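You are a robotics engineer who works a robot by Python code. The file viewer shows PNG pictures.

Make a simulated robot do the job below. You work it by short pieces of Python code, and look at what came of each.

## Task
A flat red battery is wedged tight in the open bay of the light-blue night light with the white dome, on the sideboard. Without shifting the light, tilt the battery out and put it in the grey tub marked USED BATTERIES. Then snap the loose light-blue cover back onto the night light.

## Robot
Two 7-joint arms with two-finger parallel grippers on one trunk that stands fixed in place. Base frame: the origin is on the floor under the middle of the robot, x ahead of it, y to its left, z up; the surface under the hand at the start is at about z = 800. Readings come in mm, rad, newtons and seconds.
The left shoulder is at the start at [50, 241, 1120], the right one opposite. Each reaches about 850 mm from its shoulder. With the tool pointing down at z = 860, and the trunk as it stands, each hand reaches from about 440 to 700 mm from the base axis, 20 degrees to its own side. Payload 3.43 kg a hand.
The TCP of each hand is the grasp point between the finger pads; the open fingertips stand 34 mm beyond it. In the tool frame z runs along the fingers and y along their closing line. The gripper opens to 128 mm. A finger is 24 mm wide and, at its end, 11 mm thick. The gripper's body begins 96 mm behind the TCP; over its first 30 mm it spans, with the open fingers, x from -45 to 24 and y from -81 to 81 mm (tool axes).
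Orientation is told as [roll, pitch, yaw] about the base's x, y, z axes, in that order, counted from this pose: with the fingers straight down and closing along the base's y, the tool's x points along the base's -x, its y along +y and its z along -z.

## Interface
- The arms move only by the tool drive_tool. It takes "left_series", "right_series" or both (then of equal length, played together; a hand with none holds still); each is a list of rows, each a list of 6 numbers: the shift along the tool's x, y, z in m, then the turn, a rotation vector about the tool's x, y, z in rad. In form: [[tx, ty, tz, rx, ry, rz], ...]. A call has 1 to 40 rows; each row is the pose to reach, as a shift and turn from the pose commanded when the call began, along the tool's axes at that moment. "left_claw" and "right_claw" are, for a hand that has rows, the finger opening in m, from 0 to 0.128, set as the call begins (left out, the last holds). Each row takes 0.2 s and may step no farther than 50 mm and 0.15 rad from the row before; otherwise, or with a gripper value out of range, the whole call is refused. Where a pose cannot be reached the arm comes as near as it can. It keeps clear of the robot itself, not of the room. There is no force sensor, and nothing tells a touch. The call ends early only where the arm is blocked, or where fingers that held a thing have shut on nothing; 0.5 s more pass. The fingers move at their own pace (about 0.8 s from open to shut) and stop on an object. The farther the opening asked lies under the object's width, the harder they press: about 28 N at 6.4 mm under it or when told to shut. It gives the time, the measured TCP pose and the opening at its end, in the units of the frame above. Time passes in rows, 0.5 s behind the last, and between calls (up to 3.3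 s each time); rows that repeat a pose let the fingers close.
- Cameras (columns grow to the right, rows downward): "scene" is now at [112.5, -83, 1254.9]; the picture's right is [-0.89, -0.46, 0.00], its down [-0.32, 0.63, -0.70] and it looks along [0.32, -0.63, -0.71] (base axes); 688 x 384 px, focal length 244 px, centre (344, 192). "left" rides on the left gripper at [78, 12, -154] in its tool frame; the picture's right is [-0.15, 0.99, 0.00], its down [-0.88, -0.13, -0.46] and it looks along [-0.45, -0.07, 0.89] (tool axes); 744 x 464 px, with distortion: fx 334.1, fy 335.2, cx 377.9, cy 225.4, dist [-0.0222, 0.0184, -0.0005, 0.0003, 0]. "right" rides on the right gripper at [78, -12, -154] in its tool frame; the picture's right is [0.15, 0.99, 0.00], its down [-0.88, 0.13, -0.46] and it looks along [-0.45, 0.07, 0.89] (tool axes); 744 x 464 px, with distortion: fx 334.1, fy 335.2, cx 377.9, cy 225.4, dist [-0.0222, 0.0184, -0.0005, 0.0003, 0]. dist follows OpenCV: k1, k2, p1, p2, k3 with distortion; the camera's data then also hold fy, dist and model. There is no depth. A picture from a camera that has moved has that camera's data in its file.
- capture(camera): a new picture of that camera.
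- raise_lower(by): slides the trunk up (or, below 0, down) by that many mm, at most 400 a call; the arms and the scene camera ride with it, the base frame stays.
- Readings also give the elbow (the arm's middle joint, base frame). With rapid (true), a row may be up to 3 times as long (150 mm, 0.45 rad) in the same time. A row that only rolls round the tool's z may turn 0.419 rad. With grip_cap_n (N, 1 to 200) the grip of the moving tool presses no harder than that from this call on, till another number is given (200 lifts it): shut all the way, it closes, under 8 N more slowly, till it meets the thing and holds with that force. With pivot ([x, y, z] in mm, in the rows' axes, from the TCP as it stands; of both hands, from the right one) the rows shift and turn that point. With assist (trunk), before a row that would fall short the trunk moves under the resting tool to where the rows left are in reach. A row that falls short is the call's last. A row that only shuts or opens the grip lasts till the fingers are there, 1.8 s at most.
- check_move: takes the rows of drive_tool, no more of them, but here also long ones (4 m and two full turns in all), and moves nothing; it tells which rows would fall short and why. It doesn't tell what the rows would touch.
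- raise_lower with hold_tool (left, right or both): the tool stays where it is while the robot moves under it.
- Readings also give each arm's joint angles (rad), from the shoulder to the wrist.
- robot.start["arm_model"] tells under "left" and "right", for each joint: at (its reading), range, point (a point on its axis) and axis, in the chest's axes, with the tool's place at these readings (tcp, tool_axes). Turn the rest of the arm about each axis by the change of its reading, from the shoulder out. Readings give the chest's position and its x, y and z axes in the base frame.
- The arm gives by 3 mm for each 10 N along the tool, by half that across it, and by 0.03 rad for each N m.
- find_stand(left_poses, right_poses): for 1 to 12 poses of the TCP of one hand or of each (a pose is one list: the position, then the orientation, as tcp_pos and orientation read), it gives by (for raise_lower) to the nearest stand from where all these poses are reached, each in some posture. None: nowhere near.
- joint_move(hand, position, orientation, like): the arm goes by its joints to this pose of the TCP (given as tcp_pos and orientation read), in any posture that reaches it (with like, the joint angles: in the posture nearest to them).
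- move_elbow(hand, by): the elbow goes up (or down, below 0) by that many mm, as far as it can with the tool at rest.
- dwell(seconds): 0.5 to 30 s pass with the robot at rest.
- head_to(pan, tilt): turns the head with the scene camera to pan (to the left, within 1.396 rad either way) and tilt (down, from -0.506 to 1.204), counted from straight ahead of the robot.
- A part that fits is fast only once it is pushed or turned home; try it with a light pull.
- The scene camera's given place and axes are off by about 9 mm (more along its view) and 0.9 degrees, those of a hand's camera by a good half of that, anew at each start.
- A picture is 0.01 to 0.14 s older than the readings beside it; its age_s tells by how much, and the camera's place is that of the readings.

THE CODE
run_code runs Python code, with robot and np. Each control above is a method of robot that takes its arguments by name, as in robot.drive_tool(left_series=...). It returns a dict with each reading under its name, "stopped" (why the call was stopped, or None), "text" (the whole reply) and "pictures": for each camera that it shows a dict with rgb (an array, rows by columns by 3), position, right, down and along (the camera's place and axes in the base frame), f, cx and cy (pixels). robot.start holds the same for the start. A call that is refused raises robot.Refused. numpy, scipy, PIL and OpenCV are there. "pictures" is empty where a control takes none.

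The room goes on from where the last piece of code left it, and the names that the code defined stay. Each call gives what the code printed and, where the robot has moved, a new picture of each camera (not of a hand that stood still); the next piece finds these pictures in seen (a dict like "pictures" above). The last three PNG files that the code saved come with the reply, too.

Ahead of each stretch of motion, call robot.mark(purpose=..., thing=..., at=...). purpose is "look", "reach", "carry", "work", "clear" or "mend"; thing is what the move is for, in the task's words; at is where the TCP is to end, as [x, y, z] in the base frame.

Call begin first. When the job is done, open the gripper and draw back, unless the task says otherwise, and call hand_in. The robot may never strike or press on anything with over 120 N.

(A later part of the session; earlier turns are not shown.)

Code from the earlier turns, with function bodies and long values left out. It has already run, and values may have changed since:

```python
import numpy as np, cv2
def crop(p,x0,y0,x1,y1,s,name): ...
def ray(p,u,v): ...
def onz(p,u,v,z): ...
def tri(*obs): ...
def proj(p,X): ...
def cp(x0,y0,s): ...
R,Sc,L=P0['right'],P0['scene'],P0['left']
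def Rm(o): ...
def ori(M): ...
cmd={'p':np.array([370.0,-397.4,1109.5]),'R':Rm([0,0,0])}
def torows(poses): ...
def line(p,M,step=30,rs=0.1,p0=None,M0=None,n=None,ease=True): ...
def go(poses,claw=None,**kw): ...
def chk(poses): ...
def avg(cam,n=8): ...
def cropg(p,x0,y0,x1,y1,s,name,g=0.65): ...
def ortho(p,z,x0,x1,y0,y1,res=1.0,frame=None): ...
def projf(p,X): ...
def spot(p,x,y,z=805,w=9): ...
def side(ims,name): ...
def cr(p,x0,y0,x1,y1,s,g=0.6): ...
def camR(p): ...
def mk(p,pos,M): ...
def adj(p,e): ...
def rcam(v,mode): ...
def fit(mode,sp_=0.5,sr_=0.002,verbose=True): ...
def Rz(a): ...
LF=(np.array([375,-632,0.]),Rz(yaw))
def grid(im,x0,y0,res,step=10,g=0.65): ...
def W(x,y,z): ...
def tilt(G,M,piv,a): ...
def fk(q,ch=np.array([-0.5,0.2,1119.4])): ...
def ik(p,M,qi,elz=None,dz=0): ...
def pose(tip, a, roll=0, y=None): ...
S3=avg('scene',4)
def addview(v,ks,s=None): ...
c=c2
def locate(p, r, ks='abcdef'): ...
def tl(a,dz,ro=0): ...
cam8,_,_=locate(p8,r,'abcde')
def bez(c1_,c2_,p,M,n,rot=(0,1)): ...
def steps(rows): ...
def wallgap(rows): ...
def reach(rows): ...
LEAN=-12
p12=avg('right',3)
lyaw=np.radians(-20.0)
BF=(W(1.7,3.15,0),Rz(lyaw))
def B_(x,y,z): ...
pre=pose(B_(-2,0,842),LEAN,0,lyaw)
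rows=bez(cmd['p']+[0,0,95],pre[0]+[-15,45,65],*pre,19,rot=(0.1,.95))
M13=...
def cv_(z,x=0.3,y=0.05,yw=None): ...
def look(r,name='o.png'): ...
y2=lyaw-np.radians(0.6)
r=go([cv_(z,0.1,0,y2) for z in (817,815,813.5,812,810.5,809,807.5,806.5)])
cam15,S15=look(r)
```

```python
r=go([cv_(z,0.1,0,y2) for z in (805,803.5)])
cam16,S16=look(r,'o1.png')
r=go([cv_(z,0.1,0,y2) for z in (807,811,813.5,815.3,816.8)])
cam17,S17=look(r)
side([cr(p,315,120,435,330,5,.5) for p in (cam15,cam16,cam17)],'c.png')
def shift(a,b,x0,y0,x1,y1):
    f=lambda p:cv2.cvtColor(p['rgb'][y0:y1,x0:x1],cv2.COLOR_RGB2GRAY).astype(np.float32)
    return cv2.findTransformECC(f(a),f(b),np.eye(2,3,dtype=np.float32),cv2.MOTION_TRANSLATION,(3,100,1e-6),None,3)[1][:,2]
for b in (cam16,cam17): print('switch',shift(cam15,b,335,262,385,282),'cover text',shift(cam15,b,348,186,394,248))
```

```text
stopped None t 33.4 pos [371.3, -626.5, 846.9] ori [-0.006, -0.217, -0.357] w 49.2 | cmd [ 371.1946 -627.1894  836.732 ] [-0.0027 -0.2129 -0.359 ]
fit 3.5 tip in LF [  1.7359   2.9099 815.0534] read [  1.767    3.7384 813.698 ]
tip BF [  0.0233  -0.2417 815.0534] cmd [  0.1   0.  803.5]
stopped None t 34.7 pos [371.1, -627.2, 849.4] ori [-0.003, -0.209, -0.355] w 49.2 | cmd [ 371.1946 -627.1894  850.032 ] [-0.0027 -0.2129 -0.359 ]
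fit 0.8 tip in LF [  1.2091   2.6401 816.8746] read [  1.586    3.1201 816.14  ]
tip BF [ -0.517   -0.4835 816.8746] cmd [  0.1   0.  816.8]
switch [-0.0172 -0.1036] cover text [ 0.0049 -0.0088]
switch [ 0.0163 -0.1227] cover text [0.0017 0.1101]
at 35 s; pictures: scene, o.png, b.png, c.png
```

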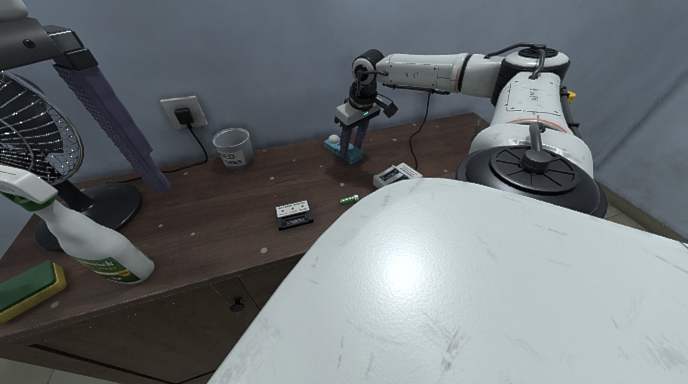

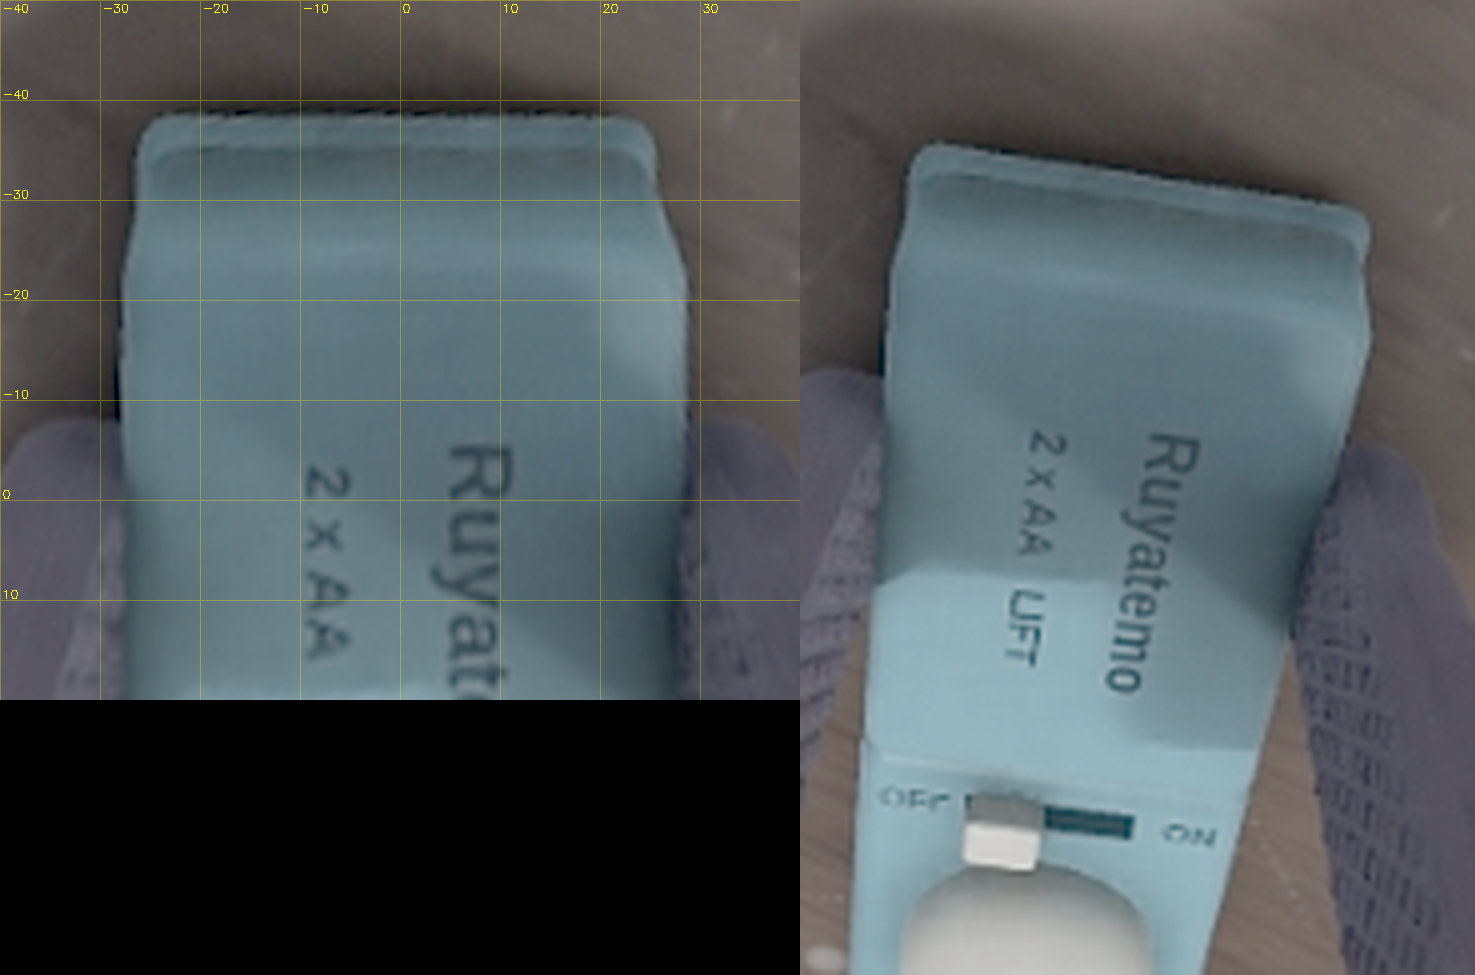

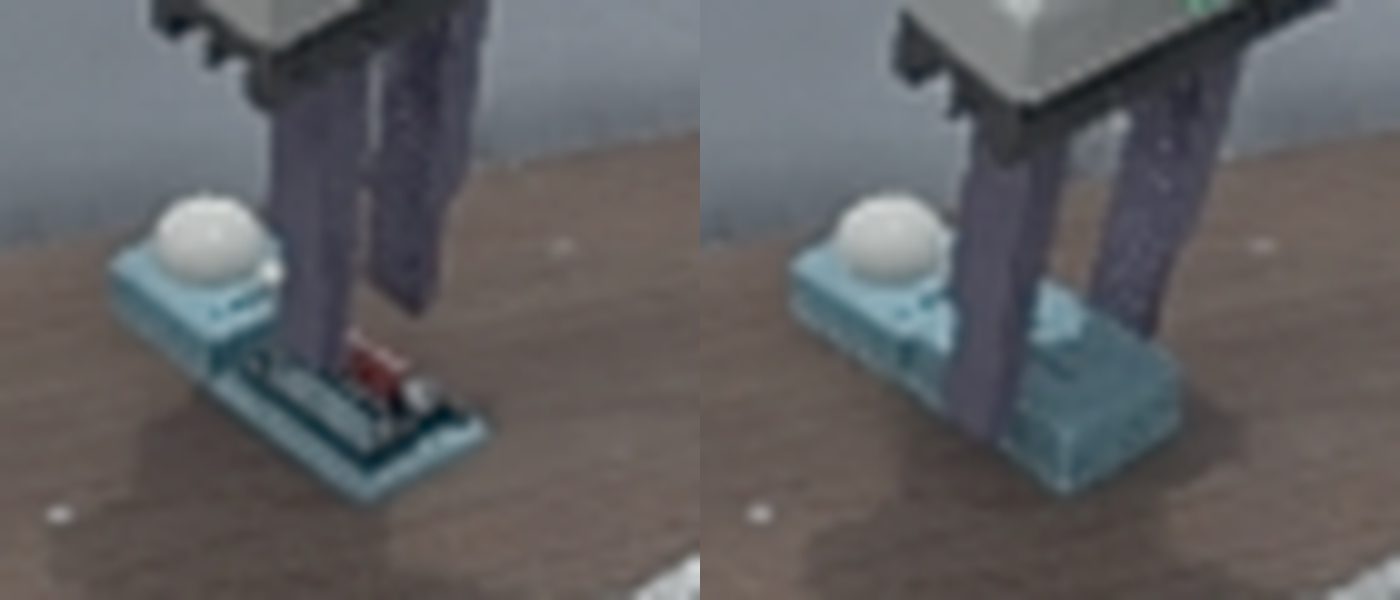

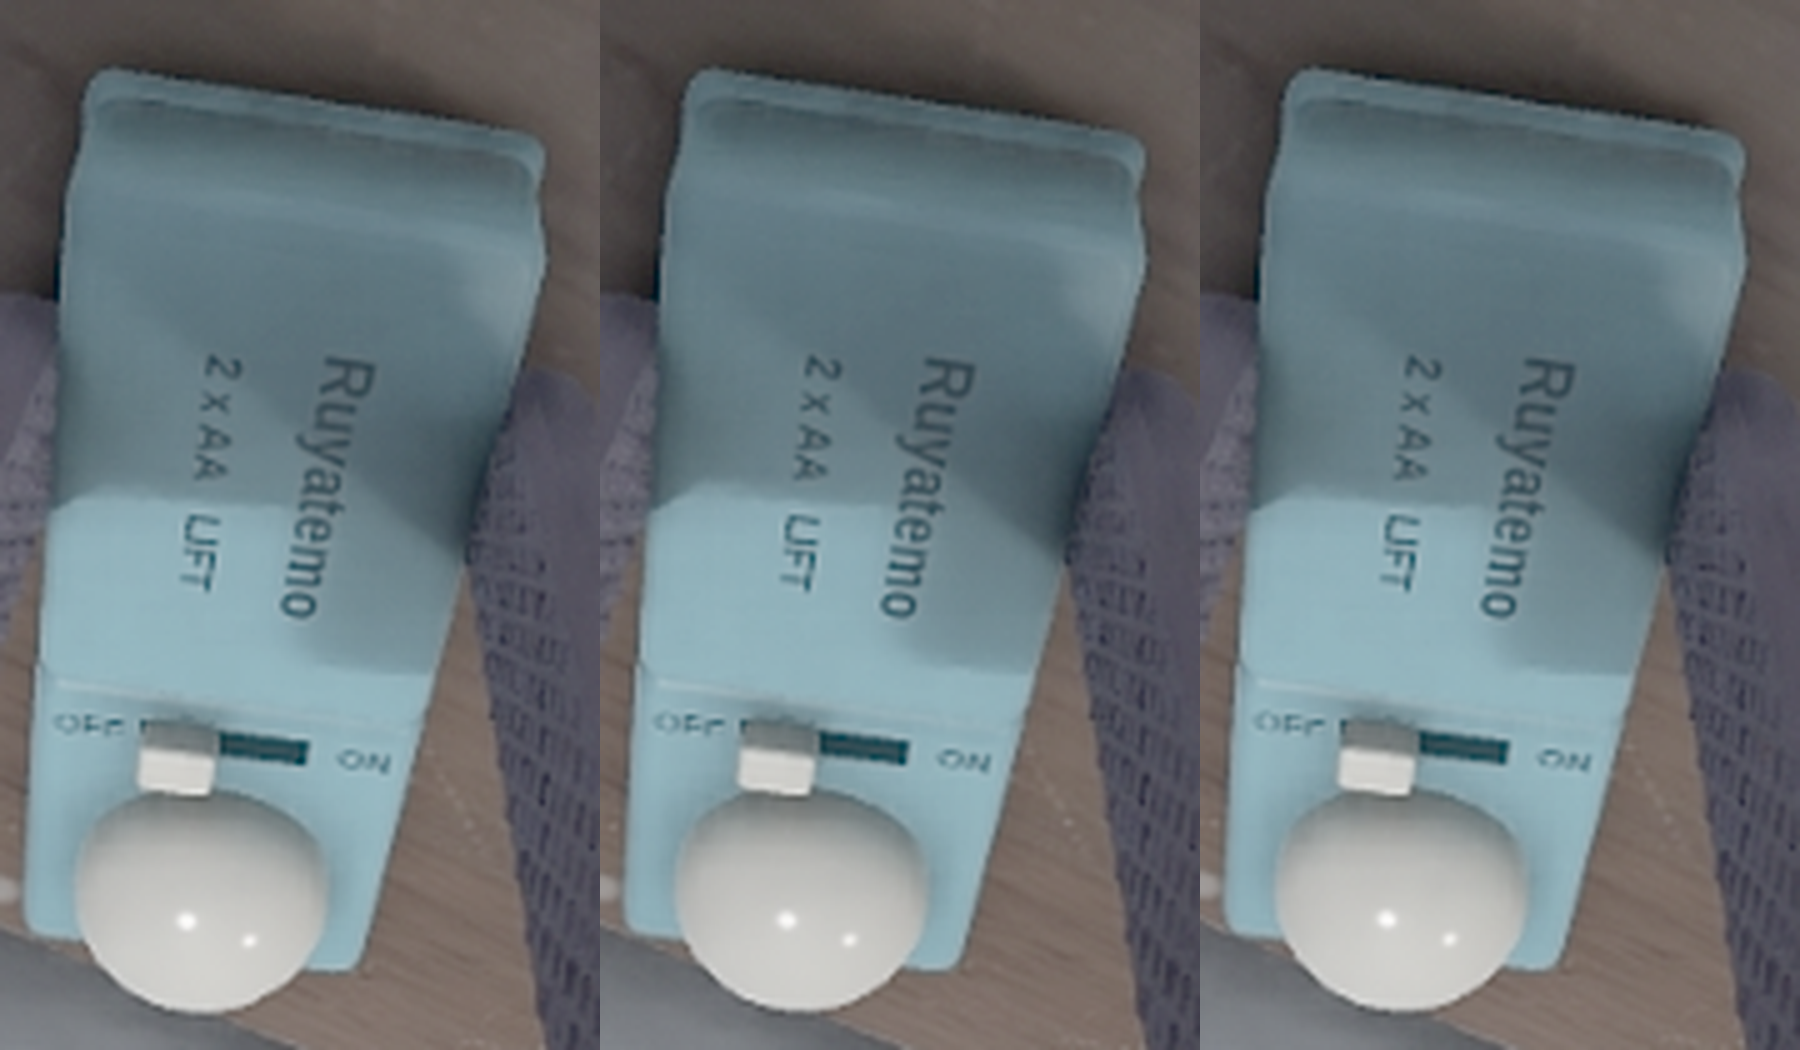

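```python
y3=np.radians(-23.6)
dn=pose(W(-0.5,2.2,813.0),LEAN-0.2,0.15,y3)
robot.mark(purpose="work",thing="light-blue cover",at=[float(v) for v in dn[0]])
mid=pose(W(-0.5,2.2,815.3),LEAN-0.2,0.15,y3)
r=go(line(*mid,n=2,ease=False)+[dn])
up=pose(W(-45,25,925),LEAN,0,y3)
robot.mark(purpose="clear",thing="light-blue cover",at=[float(v) for v in up[0]])
r=go([dn],claw=74)
rows=bez(cmd['p']+[-5,2,45],up[0]+[10,-12,-30],*up,7)
if r['right_width']>68 and reach(rows):
    r=go(rows)
    pf=avg('right',3);camf,_,_=locate(pf,r,'abce');Sf=avg('scene',4)
    side([grid(ortho(v,824,-55,100,-35,40,.16,LF),-55,-35,.16,g=.55) for v in (c['R2'],camf)],'o.png')
    side([cr(Sc,315,115,385,175,10),cr(Sf,315,115,385,175,10)],'b.png')
    side([cr(Sc,0,90,440,330,2,.8),cr(Sf,0,90,440,330,2,.8)],'c.png')
```

```text
stopped None t 35.9 pos [369.5, -627.9, 846.6] ori [-0.004, -0.219, -0.412] w 49.2 | cmd [ 368.8501 -626.8233  846.232 ] [-0.0027 -0.2129 -0.4113]
stopped None t 37.3 pos [368.9, -626.4, 845.4] ori [-0.004, -0.219, -0.412] w 74.4 | cmd [ 368.8501 -626.8233  846.232 ] [-0.0027 -0.2129 -0.4113]
every row is in reach
stopped None t 39.2 pos [336.7, -587.7, 959.3] ori [0.001, -0.214, -0.411] w 74.4 | cmd [ 336.8678 -588.5744  958.257 ] [ 0.     -0.2094 -0.4119]
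fit 1.6 tip in LF [-44.9111  25.1591 926.3617] read [-45.3441  25.7782 926.0756]
at 39 s; pictures: scene, right, o.png, b.png, c.png
```

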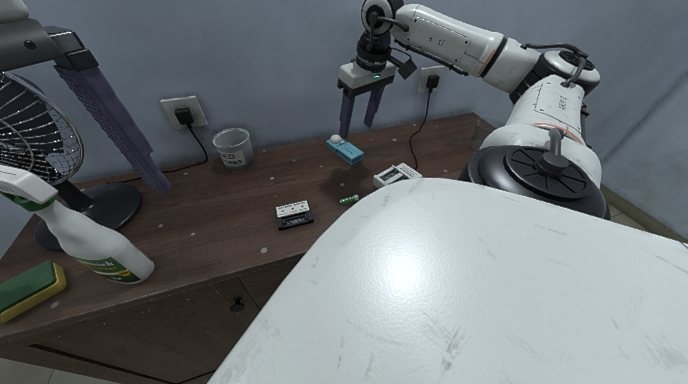

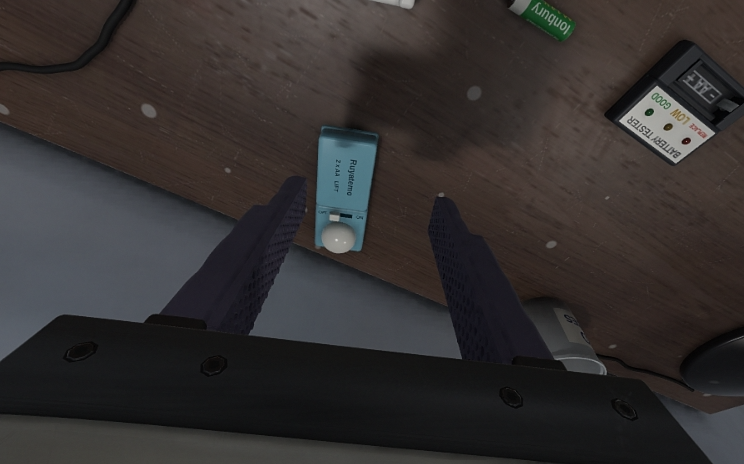

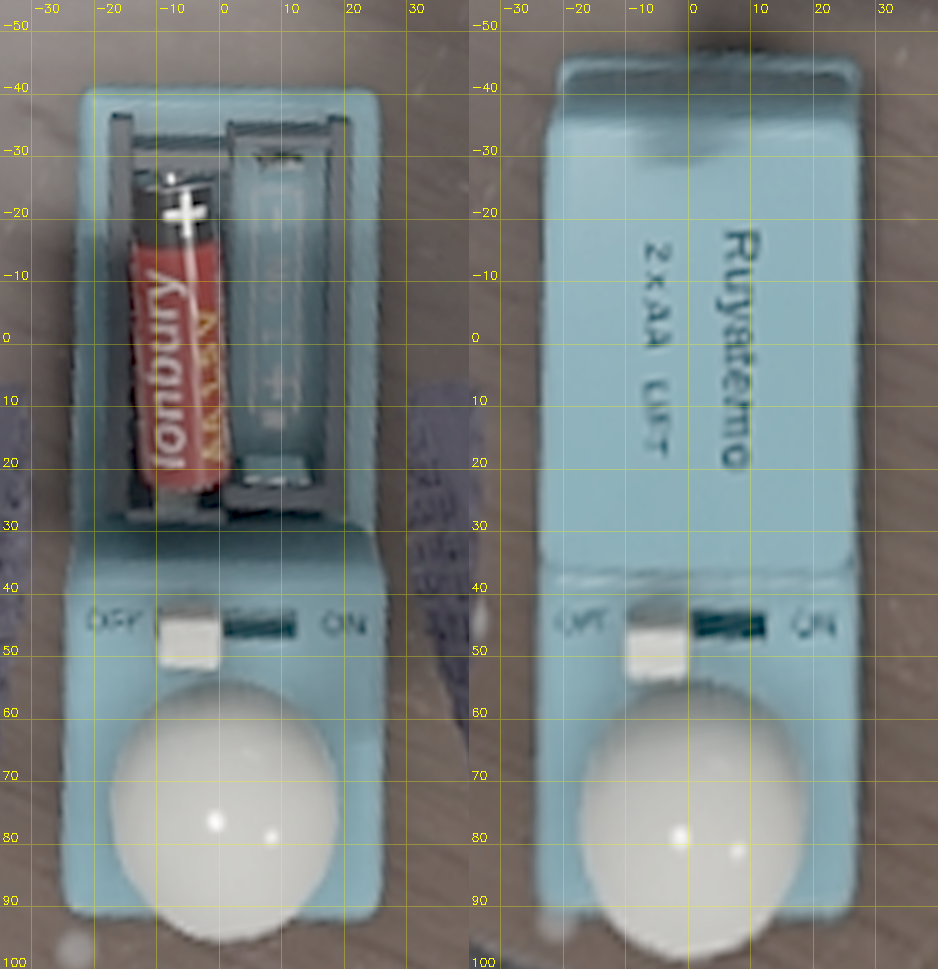

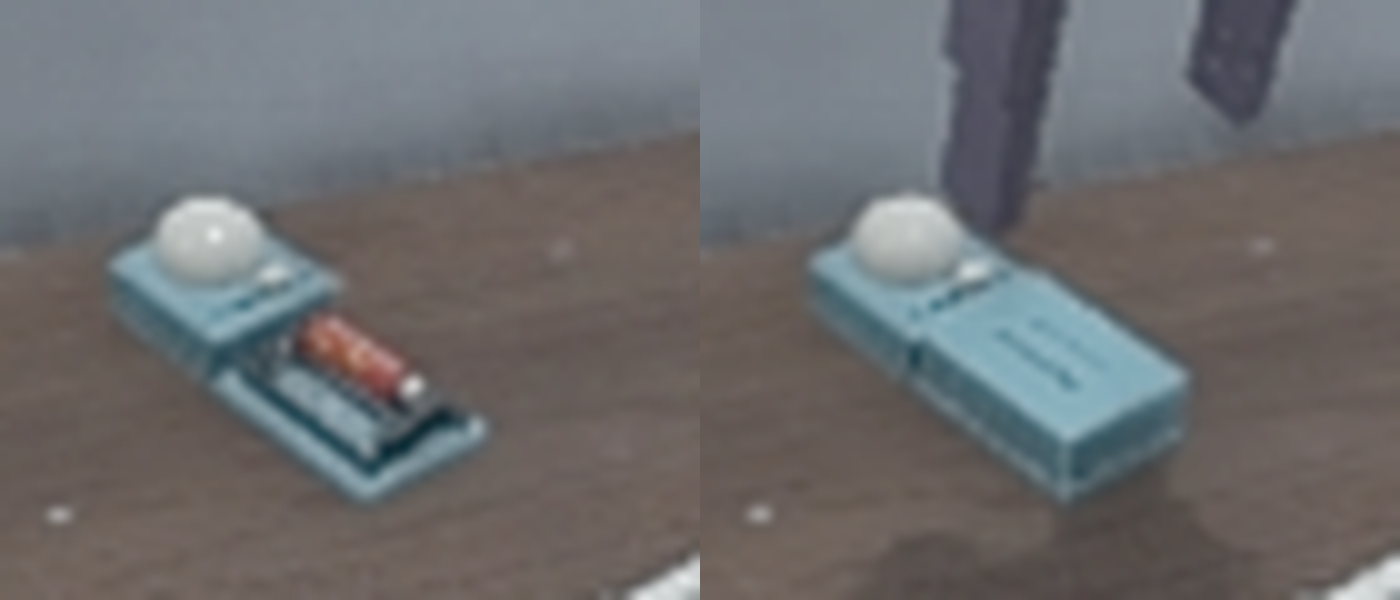

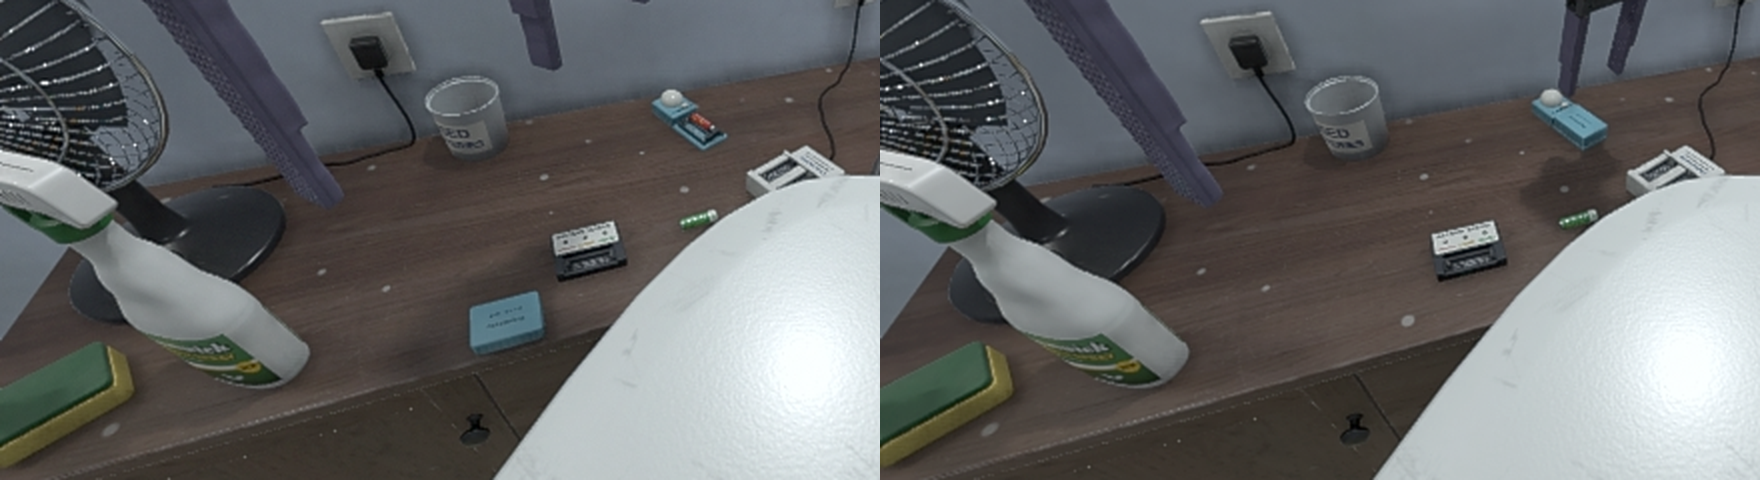

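Request:
hand_in()

```text
Handed in.
```

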